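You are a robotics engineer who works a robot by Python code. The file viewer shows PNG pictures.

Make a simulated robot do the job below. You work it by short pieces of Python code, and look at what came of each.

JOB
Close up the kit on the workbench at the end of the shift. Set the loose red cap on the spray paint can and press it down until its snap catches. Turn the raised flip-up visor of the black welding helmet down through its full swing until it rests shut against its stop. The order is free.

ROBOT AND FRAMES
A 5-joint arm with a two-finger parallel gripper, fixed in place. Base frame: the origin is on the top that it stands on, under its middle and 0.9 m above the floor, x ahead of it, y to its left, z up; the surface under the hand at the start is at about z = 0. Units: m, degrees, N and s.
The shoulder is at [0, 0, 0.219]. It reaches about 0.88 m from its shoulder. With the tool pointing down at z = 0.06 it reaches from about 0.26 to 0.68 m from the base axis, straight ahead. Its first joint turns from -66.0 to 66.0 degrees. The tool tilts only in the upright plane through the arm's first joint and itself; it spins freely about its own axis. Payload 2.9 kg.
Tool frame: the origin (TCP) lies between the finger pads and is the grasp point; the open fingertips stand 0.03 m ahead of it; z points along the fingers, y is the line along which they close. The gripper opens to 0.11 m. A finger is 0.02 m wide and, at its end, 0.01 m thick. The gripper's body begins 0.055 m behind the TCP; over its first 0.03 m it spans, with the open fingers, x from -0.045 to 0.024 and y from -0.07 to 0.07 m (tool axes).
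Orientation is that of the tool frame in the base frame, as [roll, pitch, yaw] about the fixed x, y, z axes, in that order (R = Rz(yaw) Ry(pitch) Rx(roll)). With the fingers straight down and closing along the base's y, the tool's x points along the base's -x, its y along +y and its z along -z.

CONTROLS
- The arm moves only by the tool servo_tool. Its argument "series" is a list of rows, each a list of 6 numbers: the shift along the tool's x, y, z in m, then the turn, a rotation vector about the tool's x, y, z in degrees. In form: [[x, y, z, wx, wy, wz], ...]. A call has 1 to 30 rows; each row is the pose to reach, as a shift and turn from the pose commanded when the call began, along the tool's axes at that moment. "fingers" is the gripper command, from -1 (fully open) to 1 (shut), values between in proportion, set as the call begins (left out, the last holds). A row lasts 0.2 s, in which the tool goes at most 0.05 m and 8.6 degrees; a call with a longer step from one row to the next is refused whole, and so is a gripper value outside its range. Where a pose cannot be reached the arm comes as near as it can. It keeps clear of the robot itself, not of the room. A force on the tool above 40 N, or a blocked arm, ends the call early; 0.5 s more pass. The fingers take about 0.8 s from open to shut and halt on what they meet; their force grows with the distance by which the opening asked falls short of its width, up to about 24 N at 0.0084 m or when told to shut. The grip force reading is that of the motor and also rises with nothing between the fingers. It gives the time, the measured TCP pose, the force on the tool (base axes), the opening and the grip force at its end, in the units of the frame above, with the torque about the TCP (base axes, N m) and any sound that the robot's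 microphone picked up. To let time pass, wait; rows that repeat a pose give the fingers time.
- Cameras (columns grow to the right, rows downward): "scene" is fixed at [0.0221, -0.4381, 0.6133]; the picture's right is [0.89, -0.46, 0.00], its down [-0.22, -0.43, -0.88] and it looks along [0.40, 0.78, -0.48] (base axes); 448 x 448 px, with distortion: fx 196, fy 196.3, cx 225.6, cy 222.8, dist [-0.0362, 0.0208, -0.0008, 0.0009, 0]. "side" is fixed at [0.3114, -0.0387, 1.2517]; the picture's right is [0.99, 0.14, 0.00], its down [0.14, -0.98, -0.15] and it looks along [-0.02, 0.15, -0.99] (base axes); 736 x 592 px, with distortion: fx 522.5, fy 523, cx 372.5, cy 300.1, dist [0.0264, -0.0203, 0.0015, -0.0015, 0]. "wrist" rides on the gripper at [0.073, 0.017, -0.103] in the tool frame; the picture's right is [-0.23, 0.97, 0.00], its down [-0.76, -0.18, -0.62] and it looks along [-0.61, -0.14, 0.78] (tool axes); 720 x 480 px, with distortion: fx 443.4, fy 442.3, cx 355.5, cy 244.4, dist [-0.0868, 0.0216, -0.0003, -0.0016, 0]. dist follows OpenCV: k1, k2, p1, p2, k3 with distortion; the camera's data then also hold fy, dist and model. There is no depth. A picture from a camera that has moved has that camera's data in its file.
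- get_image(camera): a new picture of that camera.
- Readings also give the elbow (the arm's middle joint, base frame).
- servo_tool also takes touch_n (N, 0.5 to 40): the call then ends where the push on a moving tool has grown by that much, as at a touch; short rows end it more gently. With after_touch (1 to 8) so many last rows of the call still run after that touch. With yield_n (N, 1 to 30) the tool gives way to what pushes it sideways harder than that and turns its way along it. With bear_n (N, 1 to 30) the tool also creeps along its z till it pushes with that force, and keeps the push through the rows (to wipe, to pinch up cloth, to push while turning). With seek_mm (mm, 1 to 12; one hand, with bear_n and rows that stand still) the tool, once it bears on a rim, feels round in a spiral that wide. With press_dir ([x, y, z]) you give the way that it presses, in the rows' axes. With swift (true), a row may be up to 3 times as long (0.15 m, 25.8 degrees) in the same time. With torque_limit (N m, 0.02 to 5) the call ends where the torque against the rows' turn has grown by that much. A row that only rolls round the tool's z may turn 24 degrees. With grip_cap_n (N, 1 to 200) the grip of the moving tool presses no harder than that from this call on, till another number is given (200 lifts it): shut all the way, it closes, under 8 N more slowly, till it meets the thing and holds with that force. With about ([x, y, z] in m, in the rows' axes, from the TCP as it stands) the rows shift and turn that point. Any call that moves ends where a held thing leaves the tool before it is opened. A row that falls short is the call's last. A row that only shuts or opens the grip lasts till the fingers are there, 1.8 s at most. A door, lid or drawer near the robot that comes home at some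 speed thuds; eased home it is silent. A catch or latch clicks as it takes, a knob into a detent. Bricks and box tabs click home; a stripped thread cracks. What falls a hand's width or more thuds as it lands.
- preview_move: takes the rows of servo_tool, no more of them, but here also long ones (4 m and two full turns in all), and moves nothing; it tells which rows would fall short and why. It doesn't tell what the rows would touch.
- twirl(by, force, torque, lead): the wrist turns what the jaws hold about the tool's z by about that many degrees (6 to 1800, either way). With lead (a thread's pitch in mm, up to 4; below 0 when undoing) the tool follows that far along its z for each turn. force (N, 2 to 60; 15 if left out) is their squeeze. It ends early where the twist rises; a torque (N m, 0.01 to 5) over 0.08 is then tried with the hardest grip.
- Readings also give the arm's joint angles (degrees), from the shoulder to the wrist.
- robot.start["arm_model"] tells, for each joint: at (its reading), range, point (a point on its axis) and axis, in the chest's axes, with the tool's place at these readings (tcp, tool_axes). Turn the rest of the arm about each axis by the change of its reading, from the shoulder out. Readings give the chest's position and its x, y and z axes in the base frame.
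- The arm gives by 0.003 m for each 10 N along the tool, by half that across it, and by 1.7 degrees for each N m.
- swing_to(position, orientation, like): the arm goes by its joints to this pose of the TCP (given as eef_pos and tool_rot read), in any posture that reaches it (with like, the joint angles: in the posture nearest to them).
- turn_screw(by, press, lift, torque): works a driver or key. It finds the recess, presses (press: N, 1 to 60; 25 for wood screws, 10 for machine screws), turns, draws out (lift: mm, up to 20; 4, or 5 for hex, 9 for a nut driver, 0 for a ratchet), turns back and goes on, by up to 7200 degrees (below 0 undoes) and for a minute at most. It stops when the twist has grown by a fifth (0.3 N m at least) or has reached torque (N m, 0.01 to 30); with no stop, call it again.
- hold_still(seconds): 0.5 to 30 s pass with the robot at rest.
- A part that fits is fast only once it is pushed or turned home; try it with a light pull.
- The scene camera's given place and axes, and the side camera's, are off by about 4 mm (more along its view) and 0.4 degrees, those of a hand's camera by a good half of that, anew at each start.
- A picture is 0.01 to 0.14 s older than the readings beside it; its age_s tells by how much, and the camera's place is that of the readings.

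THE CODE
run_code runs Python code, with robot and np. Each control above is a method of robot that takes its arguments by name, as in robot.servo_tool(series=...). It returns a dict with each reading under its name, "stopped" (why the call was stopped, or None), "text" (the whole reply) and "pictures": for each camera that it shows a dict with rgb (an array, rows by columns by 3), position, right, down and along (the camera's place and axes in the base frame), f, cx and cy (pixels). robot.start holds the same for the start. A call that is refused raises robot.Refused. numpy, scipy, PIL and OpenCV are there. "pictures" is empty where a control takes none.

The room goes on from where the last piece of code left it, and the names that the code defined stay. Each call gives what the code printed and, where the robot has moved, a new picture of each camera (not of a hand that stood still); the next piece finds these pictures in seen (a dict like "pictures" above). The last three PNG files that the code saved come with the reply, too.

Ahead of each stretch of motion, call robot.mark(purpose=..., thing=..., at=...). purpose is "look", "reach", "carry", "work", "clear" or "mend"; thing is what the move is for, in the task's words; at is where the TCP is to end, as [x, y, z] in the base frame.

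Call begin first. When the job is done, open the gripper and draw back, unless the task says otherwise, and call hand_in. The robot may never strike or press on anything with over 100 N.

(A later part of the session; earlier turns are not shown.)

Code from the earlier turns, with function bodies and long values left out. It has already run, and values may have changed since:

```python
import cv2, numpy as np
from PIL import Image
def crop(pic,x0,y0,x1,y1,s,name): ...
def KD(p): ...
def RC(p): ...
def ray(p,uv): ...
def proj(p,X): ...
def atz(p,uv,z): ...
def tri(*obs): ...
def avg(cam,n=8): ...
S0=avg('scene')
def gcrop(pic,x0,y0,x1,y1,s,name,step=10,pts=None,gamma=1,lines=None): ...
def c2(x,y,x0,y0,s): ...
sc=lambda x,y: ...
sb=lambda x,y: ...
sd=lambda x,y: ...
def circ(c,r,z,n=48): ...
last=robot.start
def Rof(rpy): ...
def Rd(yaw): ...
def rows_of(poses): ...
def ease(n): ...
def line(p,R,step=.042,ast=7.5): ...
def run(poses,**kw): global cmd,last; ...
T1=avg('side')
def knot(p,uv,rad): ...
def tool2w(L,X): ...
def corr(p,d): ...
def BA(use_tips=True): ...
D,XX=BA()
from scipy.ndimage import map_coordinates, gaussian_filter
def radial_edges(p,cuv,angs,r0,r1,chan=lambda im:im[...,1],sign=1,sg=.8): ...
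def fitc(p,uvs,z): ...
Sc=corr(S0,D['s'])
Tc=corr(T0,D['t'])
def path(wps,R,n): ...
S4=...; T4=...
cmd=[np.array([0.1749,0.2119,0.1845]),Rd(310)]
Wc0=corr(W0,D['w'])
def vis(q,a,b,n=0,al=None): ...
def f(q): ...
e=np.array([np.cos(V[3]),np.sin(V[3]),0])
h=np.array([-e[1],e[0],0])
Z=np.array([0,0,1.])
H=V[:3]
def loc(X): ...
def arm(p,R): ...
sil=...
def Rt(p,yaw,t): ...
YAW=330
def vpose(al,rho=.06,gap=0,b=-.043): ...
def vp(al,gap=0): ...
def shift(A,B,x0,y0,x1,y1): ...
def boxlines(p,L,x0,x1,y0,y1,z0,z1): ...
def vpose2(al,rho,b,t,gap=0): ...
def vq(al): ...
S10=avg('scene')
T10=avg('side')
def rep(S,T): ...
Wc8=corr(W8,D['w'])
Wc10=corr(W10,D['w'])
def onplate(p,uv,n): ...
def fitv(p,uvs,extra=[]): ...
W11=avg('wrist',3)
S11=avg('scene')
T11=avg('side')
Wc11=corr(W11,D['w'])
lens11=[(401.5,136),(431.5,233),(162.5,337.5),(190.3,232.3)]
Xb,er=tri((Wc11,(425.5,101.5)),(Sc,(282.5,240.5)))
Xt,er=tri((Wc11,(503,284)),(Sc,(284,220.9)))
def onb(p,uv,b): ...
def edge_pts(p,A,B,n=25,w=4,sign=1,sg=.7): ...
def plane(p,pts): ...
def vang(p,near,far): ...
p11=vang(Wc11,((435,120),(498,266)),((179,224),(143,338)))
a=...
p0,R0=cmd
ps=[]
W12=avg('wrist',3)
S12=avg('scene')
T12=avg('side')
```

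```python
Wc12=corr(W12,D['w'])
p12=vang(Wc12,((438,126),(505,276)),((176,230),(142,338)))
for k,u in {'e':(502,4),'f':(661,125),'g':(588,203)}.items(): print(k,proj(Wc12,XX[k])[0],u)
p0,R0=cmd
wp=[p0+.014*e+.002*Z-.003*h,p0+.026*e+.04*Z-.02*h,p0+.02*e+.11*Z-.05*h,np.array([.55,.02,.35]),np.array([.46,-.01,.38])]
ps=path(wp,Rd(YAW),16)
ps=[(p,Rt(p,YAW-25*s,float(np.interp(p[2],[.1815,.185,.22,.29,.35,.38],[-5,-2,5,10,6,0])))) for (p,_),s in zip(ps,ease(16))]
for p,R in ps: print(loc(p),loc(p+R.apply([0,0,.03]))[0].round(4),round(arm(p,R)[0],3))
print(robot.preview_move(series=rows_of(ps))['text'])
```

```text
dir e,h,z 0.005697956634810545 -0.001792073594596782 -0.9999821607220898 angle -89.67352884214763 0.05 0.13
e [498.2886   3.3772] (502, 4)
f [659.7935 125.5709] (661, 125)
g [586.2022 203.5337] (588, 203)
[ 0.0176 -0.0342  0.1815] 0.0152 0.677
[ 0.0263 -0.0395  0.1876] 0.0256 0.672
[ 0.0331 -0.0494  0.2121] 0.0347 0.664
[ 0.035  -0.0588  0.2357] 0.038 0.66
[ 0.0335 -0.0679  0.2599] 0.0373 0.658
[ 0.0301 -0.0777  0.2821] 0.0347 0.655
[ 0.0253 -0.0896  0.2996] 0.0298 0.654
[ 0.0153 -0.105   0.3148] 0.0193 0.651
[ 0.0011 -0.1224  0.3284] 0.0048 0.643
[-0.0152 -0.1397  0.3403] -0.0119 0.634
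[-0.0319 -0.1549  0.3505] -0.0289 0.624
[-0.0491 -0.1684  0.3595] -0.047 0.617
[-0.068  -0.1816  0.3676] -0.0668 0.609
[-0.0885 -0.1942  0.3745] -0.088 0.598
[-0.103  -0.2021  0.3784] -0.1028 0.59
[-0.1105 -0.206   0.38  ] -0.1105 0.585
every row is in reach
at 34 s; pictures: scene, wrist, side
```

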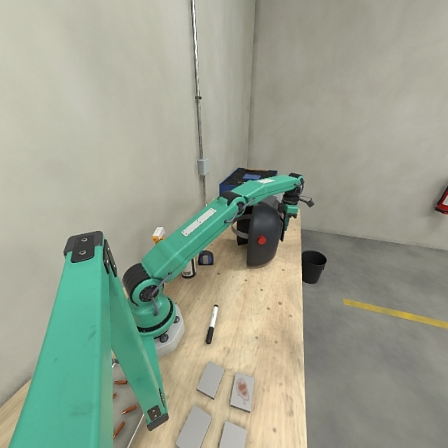

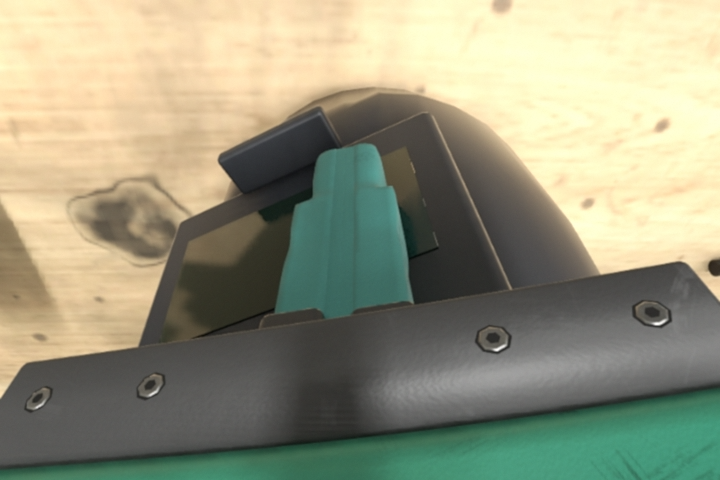

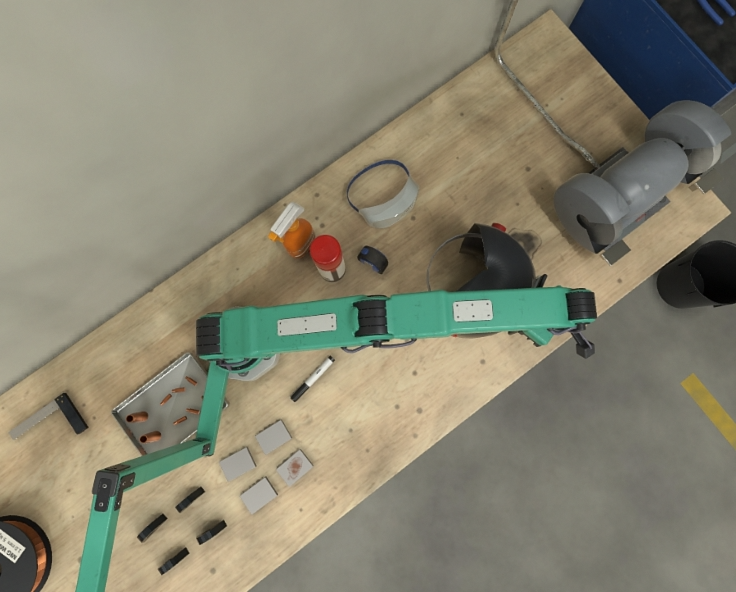

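```python
robot.mark(purpose='clear',thing='visor of the welding helmet',at=[.46,-.01,.38])
out=list(ps)
r=run(out[:6])
W13=avg('wrist',3);Wc13=corr(W13,D['w'])
if not r['stopped']: r=run(out[6:],fingers=-1)
S14=avg('scene');T14=avg('side');rep(S14,T14)
gcrop(W13,0,0,450,300,2.5,'a.png',20,gamma=.7)
a=np.concatenate([cv2.resize(p['rgb'][185:290,145:315],None,fx=6,fy=6,interpolation=cv2.INTER_CUBIC) for p in(S0,S14)],0);Image.fromarray((255*(a/255.)**.75).astype(np.uint8)).save('b.png')
a=np.concatenate([cv2.resize(p['rgb'][190:355,255:615],None,fx=3.3,fy=3.3,interpolation=cv2.INTER_CUBIC) for p in(T1,T14)],0);Image.fromarray((255*(a/255.)**.75).astype(np.uint8)).save('c.png')
```

```text
clock: 36.1
eef_pos: [0.6284, 0.0779, 0.2807]
tool_rot: [-173.2, -6.6, -39.4]
wrist_force: [-0.2, -0.1, -0.3]
ft_torque: [-0.03, 0.01, -0.02]
grip_width: 0.0004
grasp_force: 19.0
joint angles: [-7.0, 45.2, 0.0, 42.8, 0.0, 82.6, -134.0]
elbow: [0.2578, 0.0318, 0.4369]
joints allow a turn about the tool's z of: [300.0, -30.0]
chest position: [0.0011, 0.0003, 0.2198]
chest axes: [[1.0, 0.0, 0.0], [0.0, 1.0, 0.0], [0.0, 0.0, 1.0]]
clock: 38.6
eef_pos: [0.4605, -0.0102, 0.3783]
tool_rot: [179.9, 0.1, -54.8]
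wrist_force: [-1.0, -0.1, -0.2]
ft_torque: [0.02, 0.01, -0.05]
grip_width: 0.1097
grasp_force: 0.1
joint angles: [1.3, 16.0, 0.0, 71.7, 0.0, 92.4, -126.6]
elbow: [0.1258, -0.0055, 0.5355]
joints allow a turn about the tool's z of: [290.0, -40.0]
chest position: [0.0011, 0.0003, 0.2198]
chest axes: [[1.0, 0.0, 0.0], [0.0, 1.0, 0.0], [0.0, 0.0, 1.0]]
scene knob [-4.16  0.16] bottom corner [-3.28  0.05]
side far knob [-1.8  -1.96] far bottom [-1.7  -2.34] band [-0.49  0.31]
at 39 s; pictures: scene, wrist, side, a.png, b.png, c.png
```

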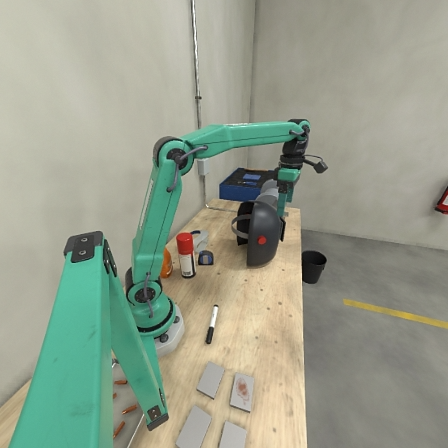

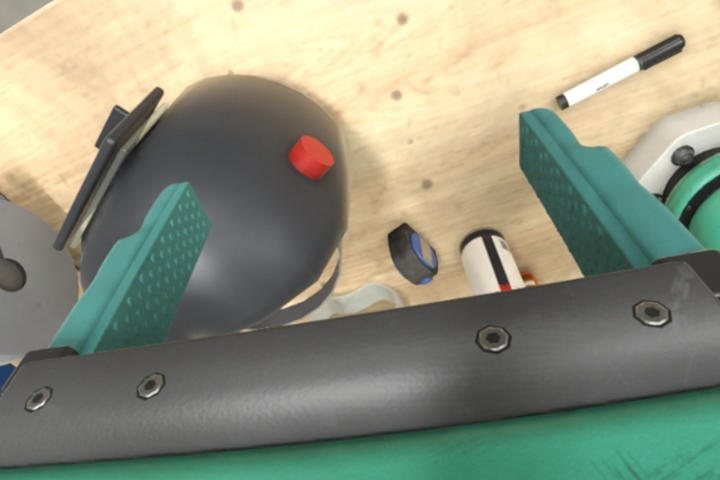

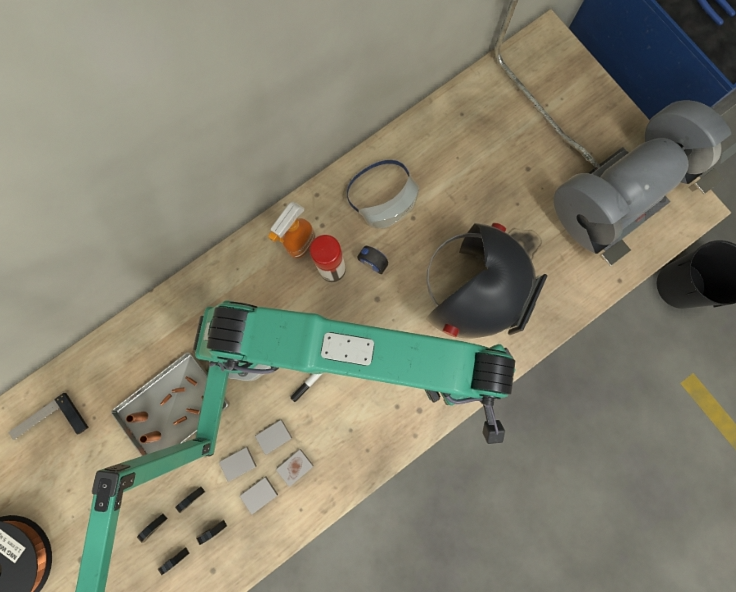

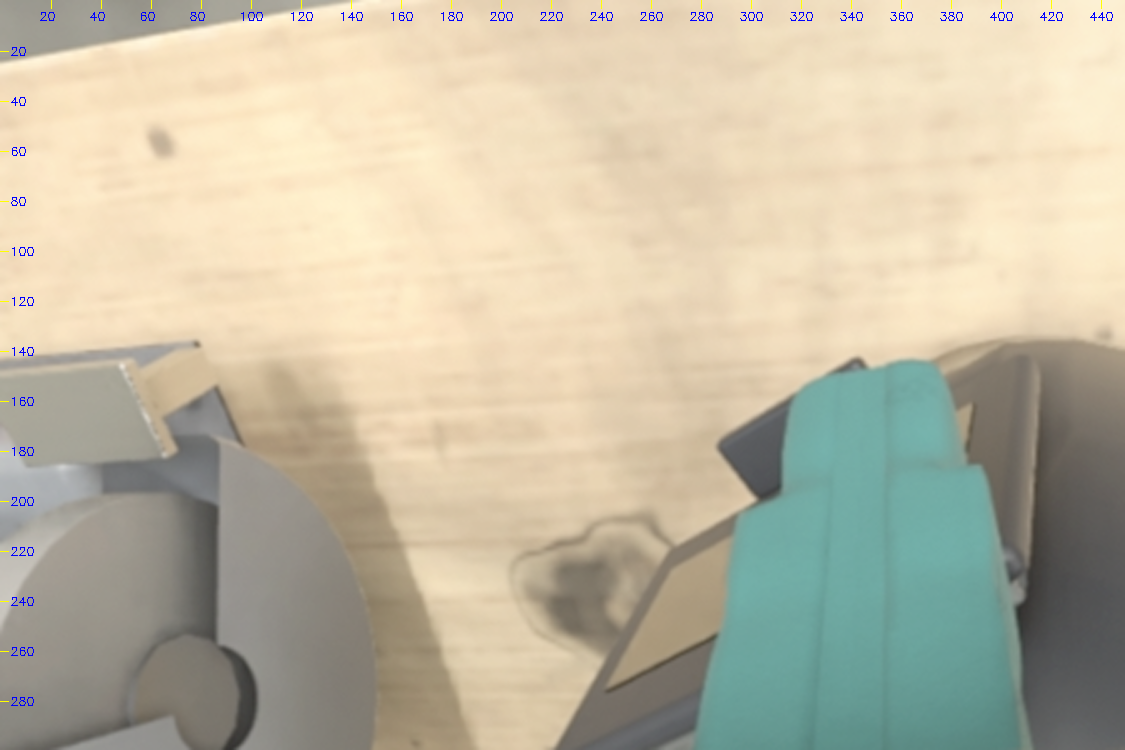

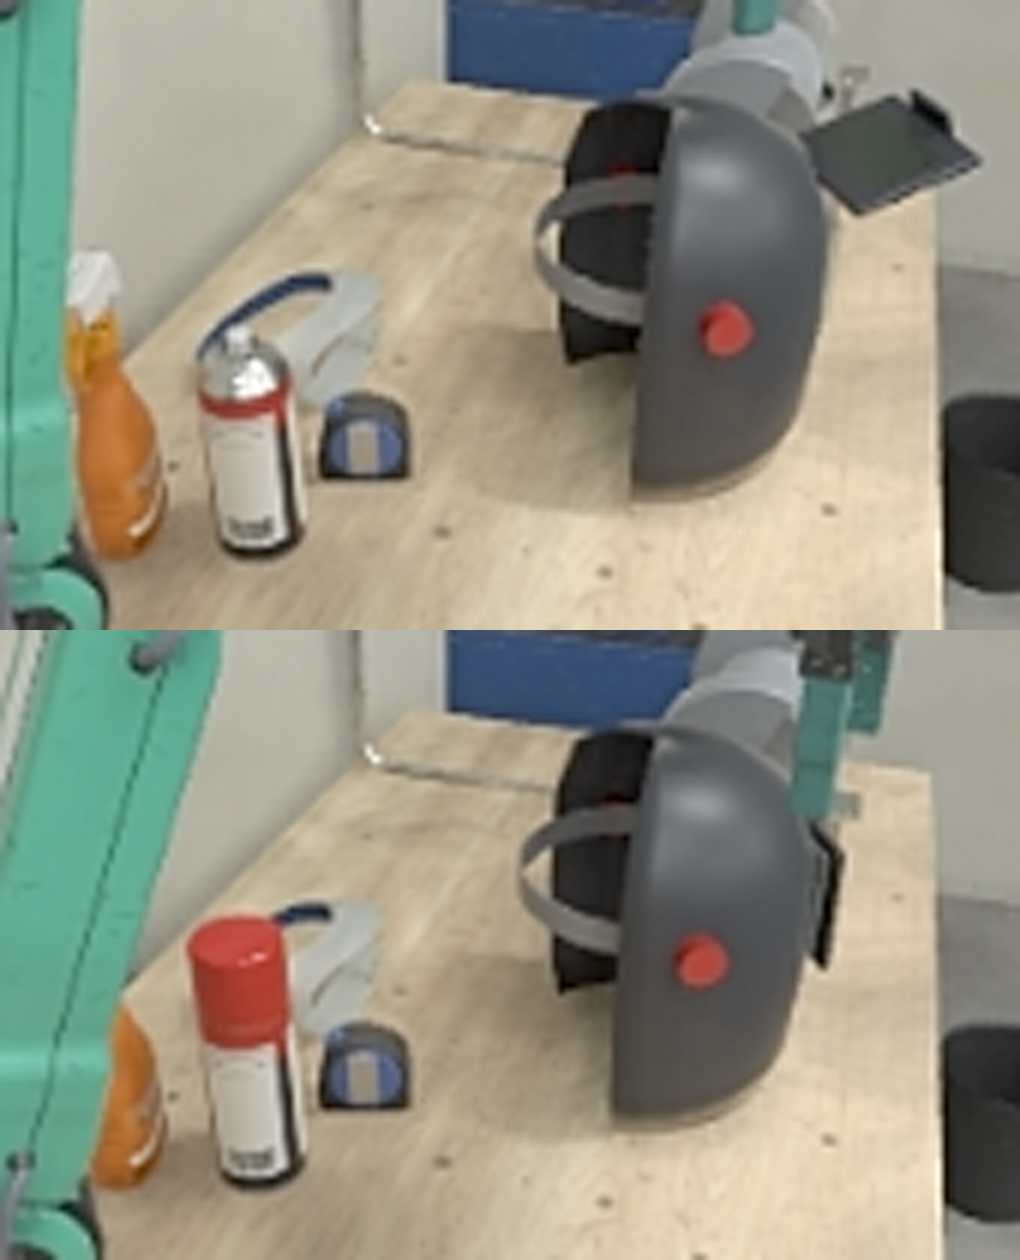

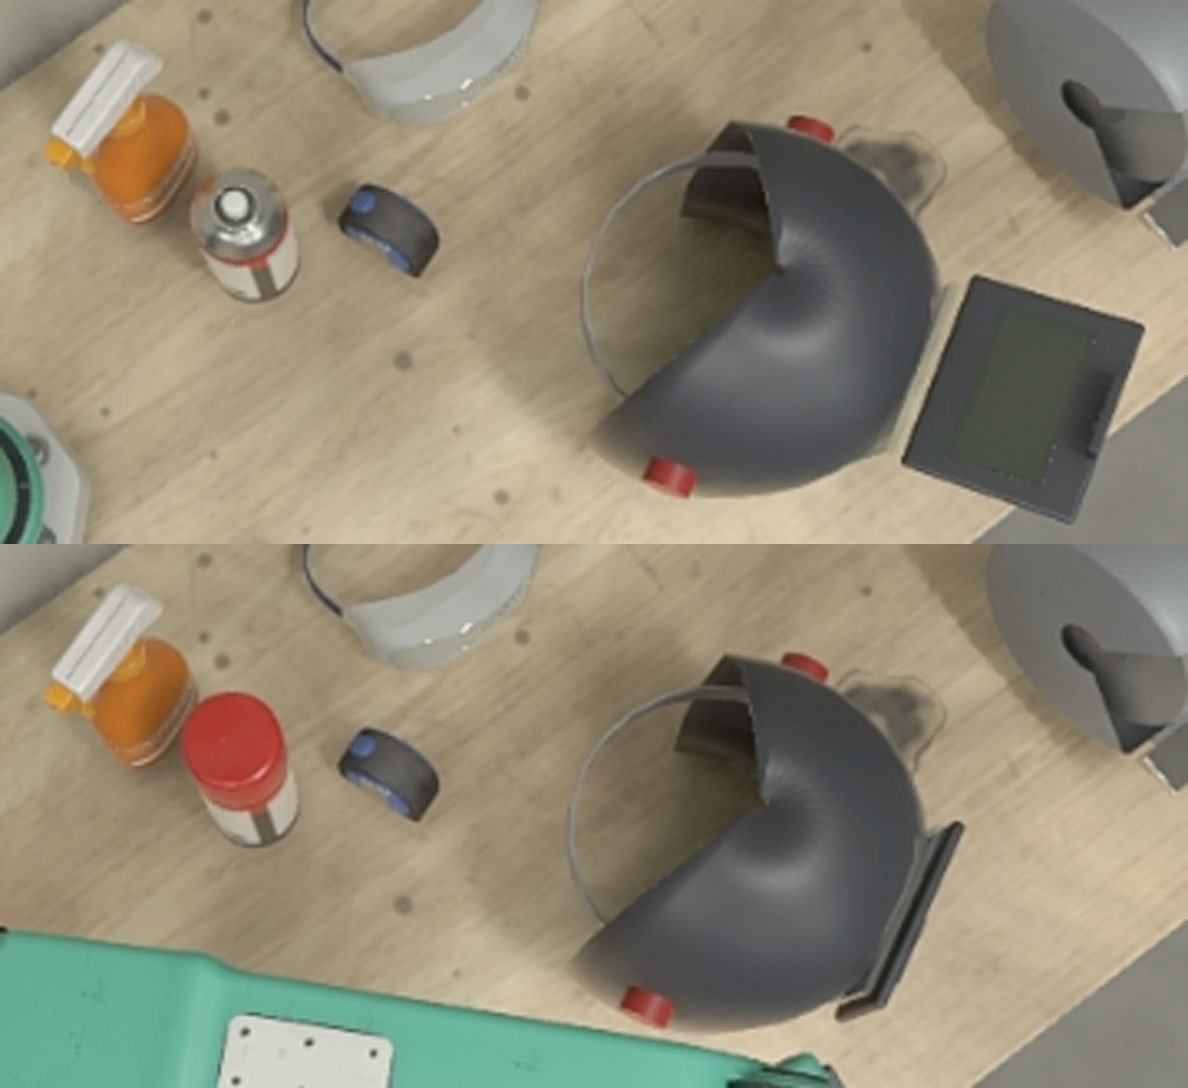

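```python
W14=avg('wrist',4);Wc14=corr(W14,D['w'])
a=edge_pts(W14,(110,132.5),(153,90.5),w=3,sign=-1);a=a[(a[:,0]>131)]
b=edge_pts(W14,(122,141),(159,98),w=3,sign=1)
yaw=np.radians(-17.5);e2=np.array([np.cos(yaw),np.sin(yaw),0]);h2=np.cross(Z,e2)
for pts in(a,b):
    n,s=plane(Wc14,pts);d=np.cross(n,h2);d*=-np.sign(d[2]);print(np.degrees(np.arctan2(d[2],d@e2)),s)
print('visor tip since release (px)',shift(S12,S14,277,233,287,245))
print('crown moved',np.linalg.norm(atz(Tc,(491.3,271.2),.278)-atz(Tc,(487,267.5),.278)))
gcrop(W14,40,60,220,260,5,'a.png',20,gamma=.7,pts=np.r_[a,b])
```

```text
-89.3681603571301 0.015610205179093038
-88.54555751170922 0.17873720822098058
visor tip since release (px) [0.   0.01]
crown moved 0.010699544038403641
at 39 s; pictures: a.png
```

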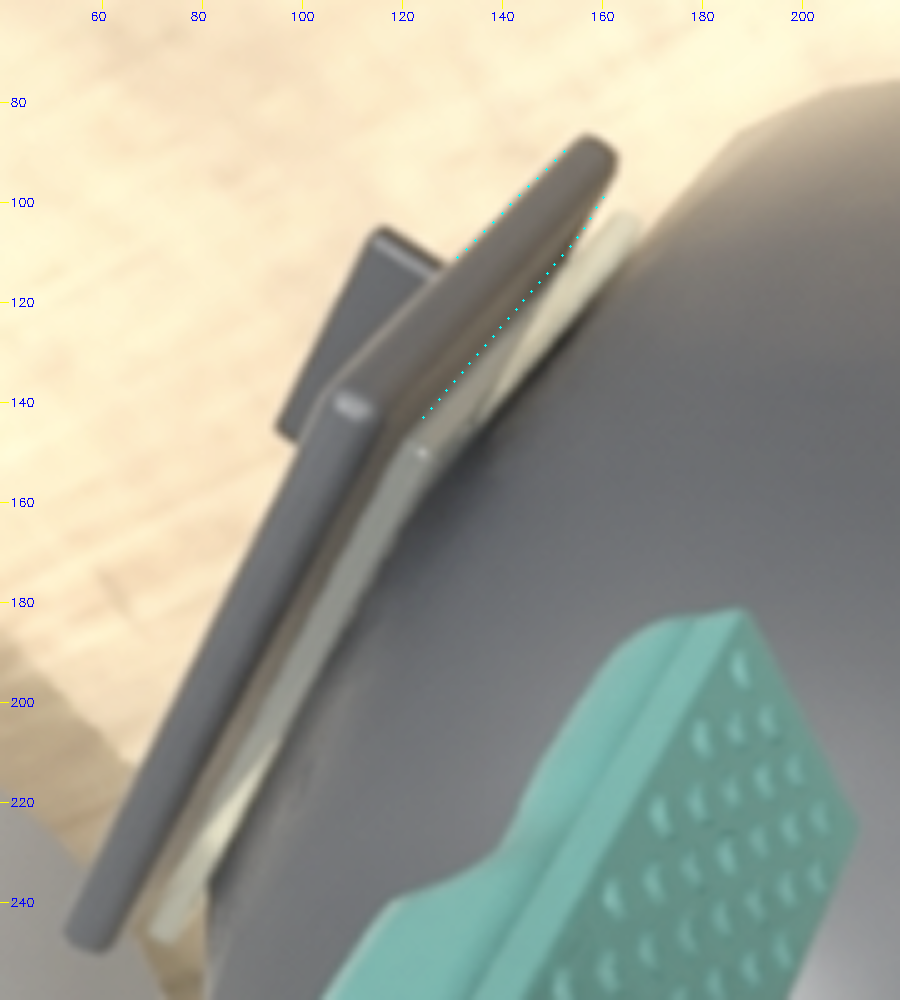

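Request:
hand_in()

```text
Handed in.
```

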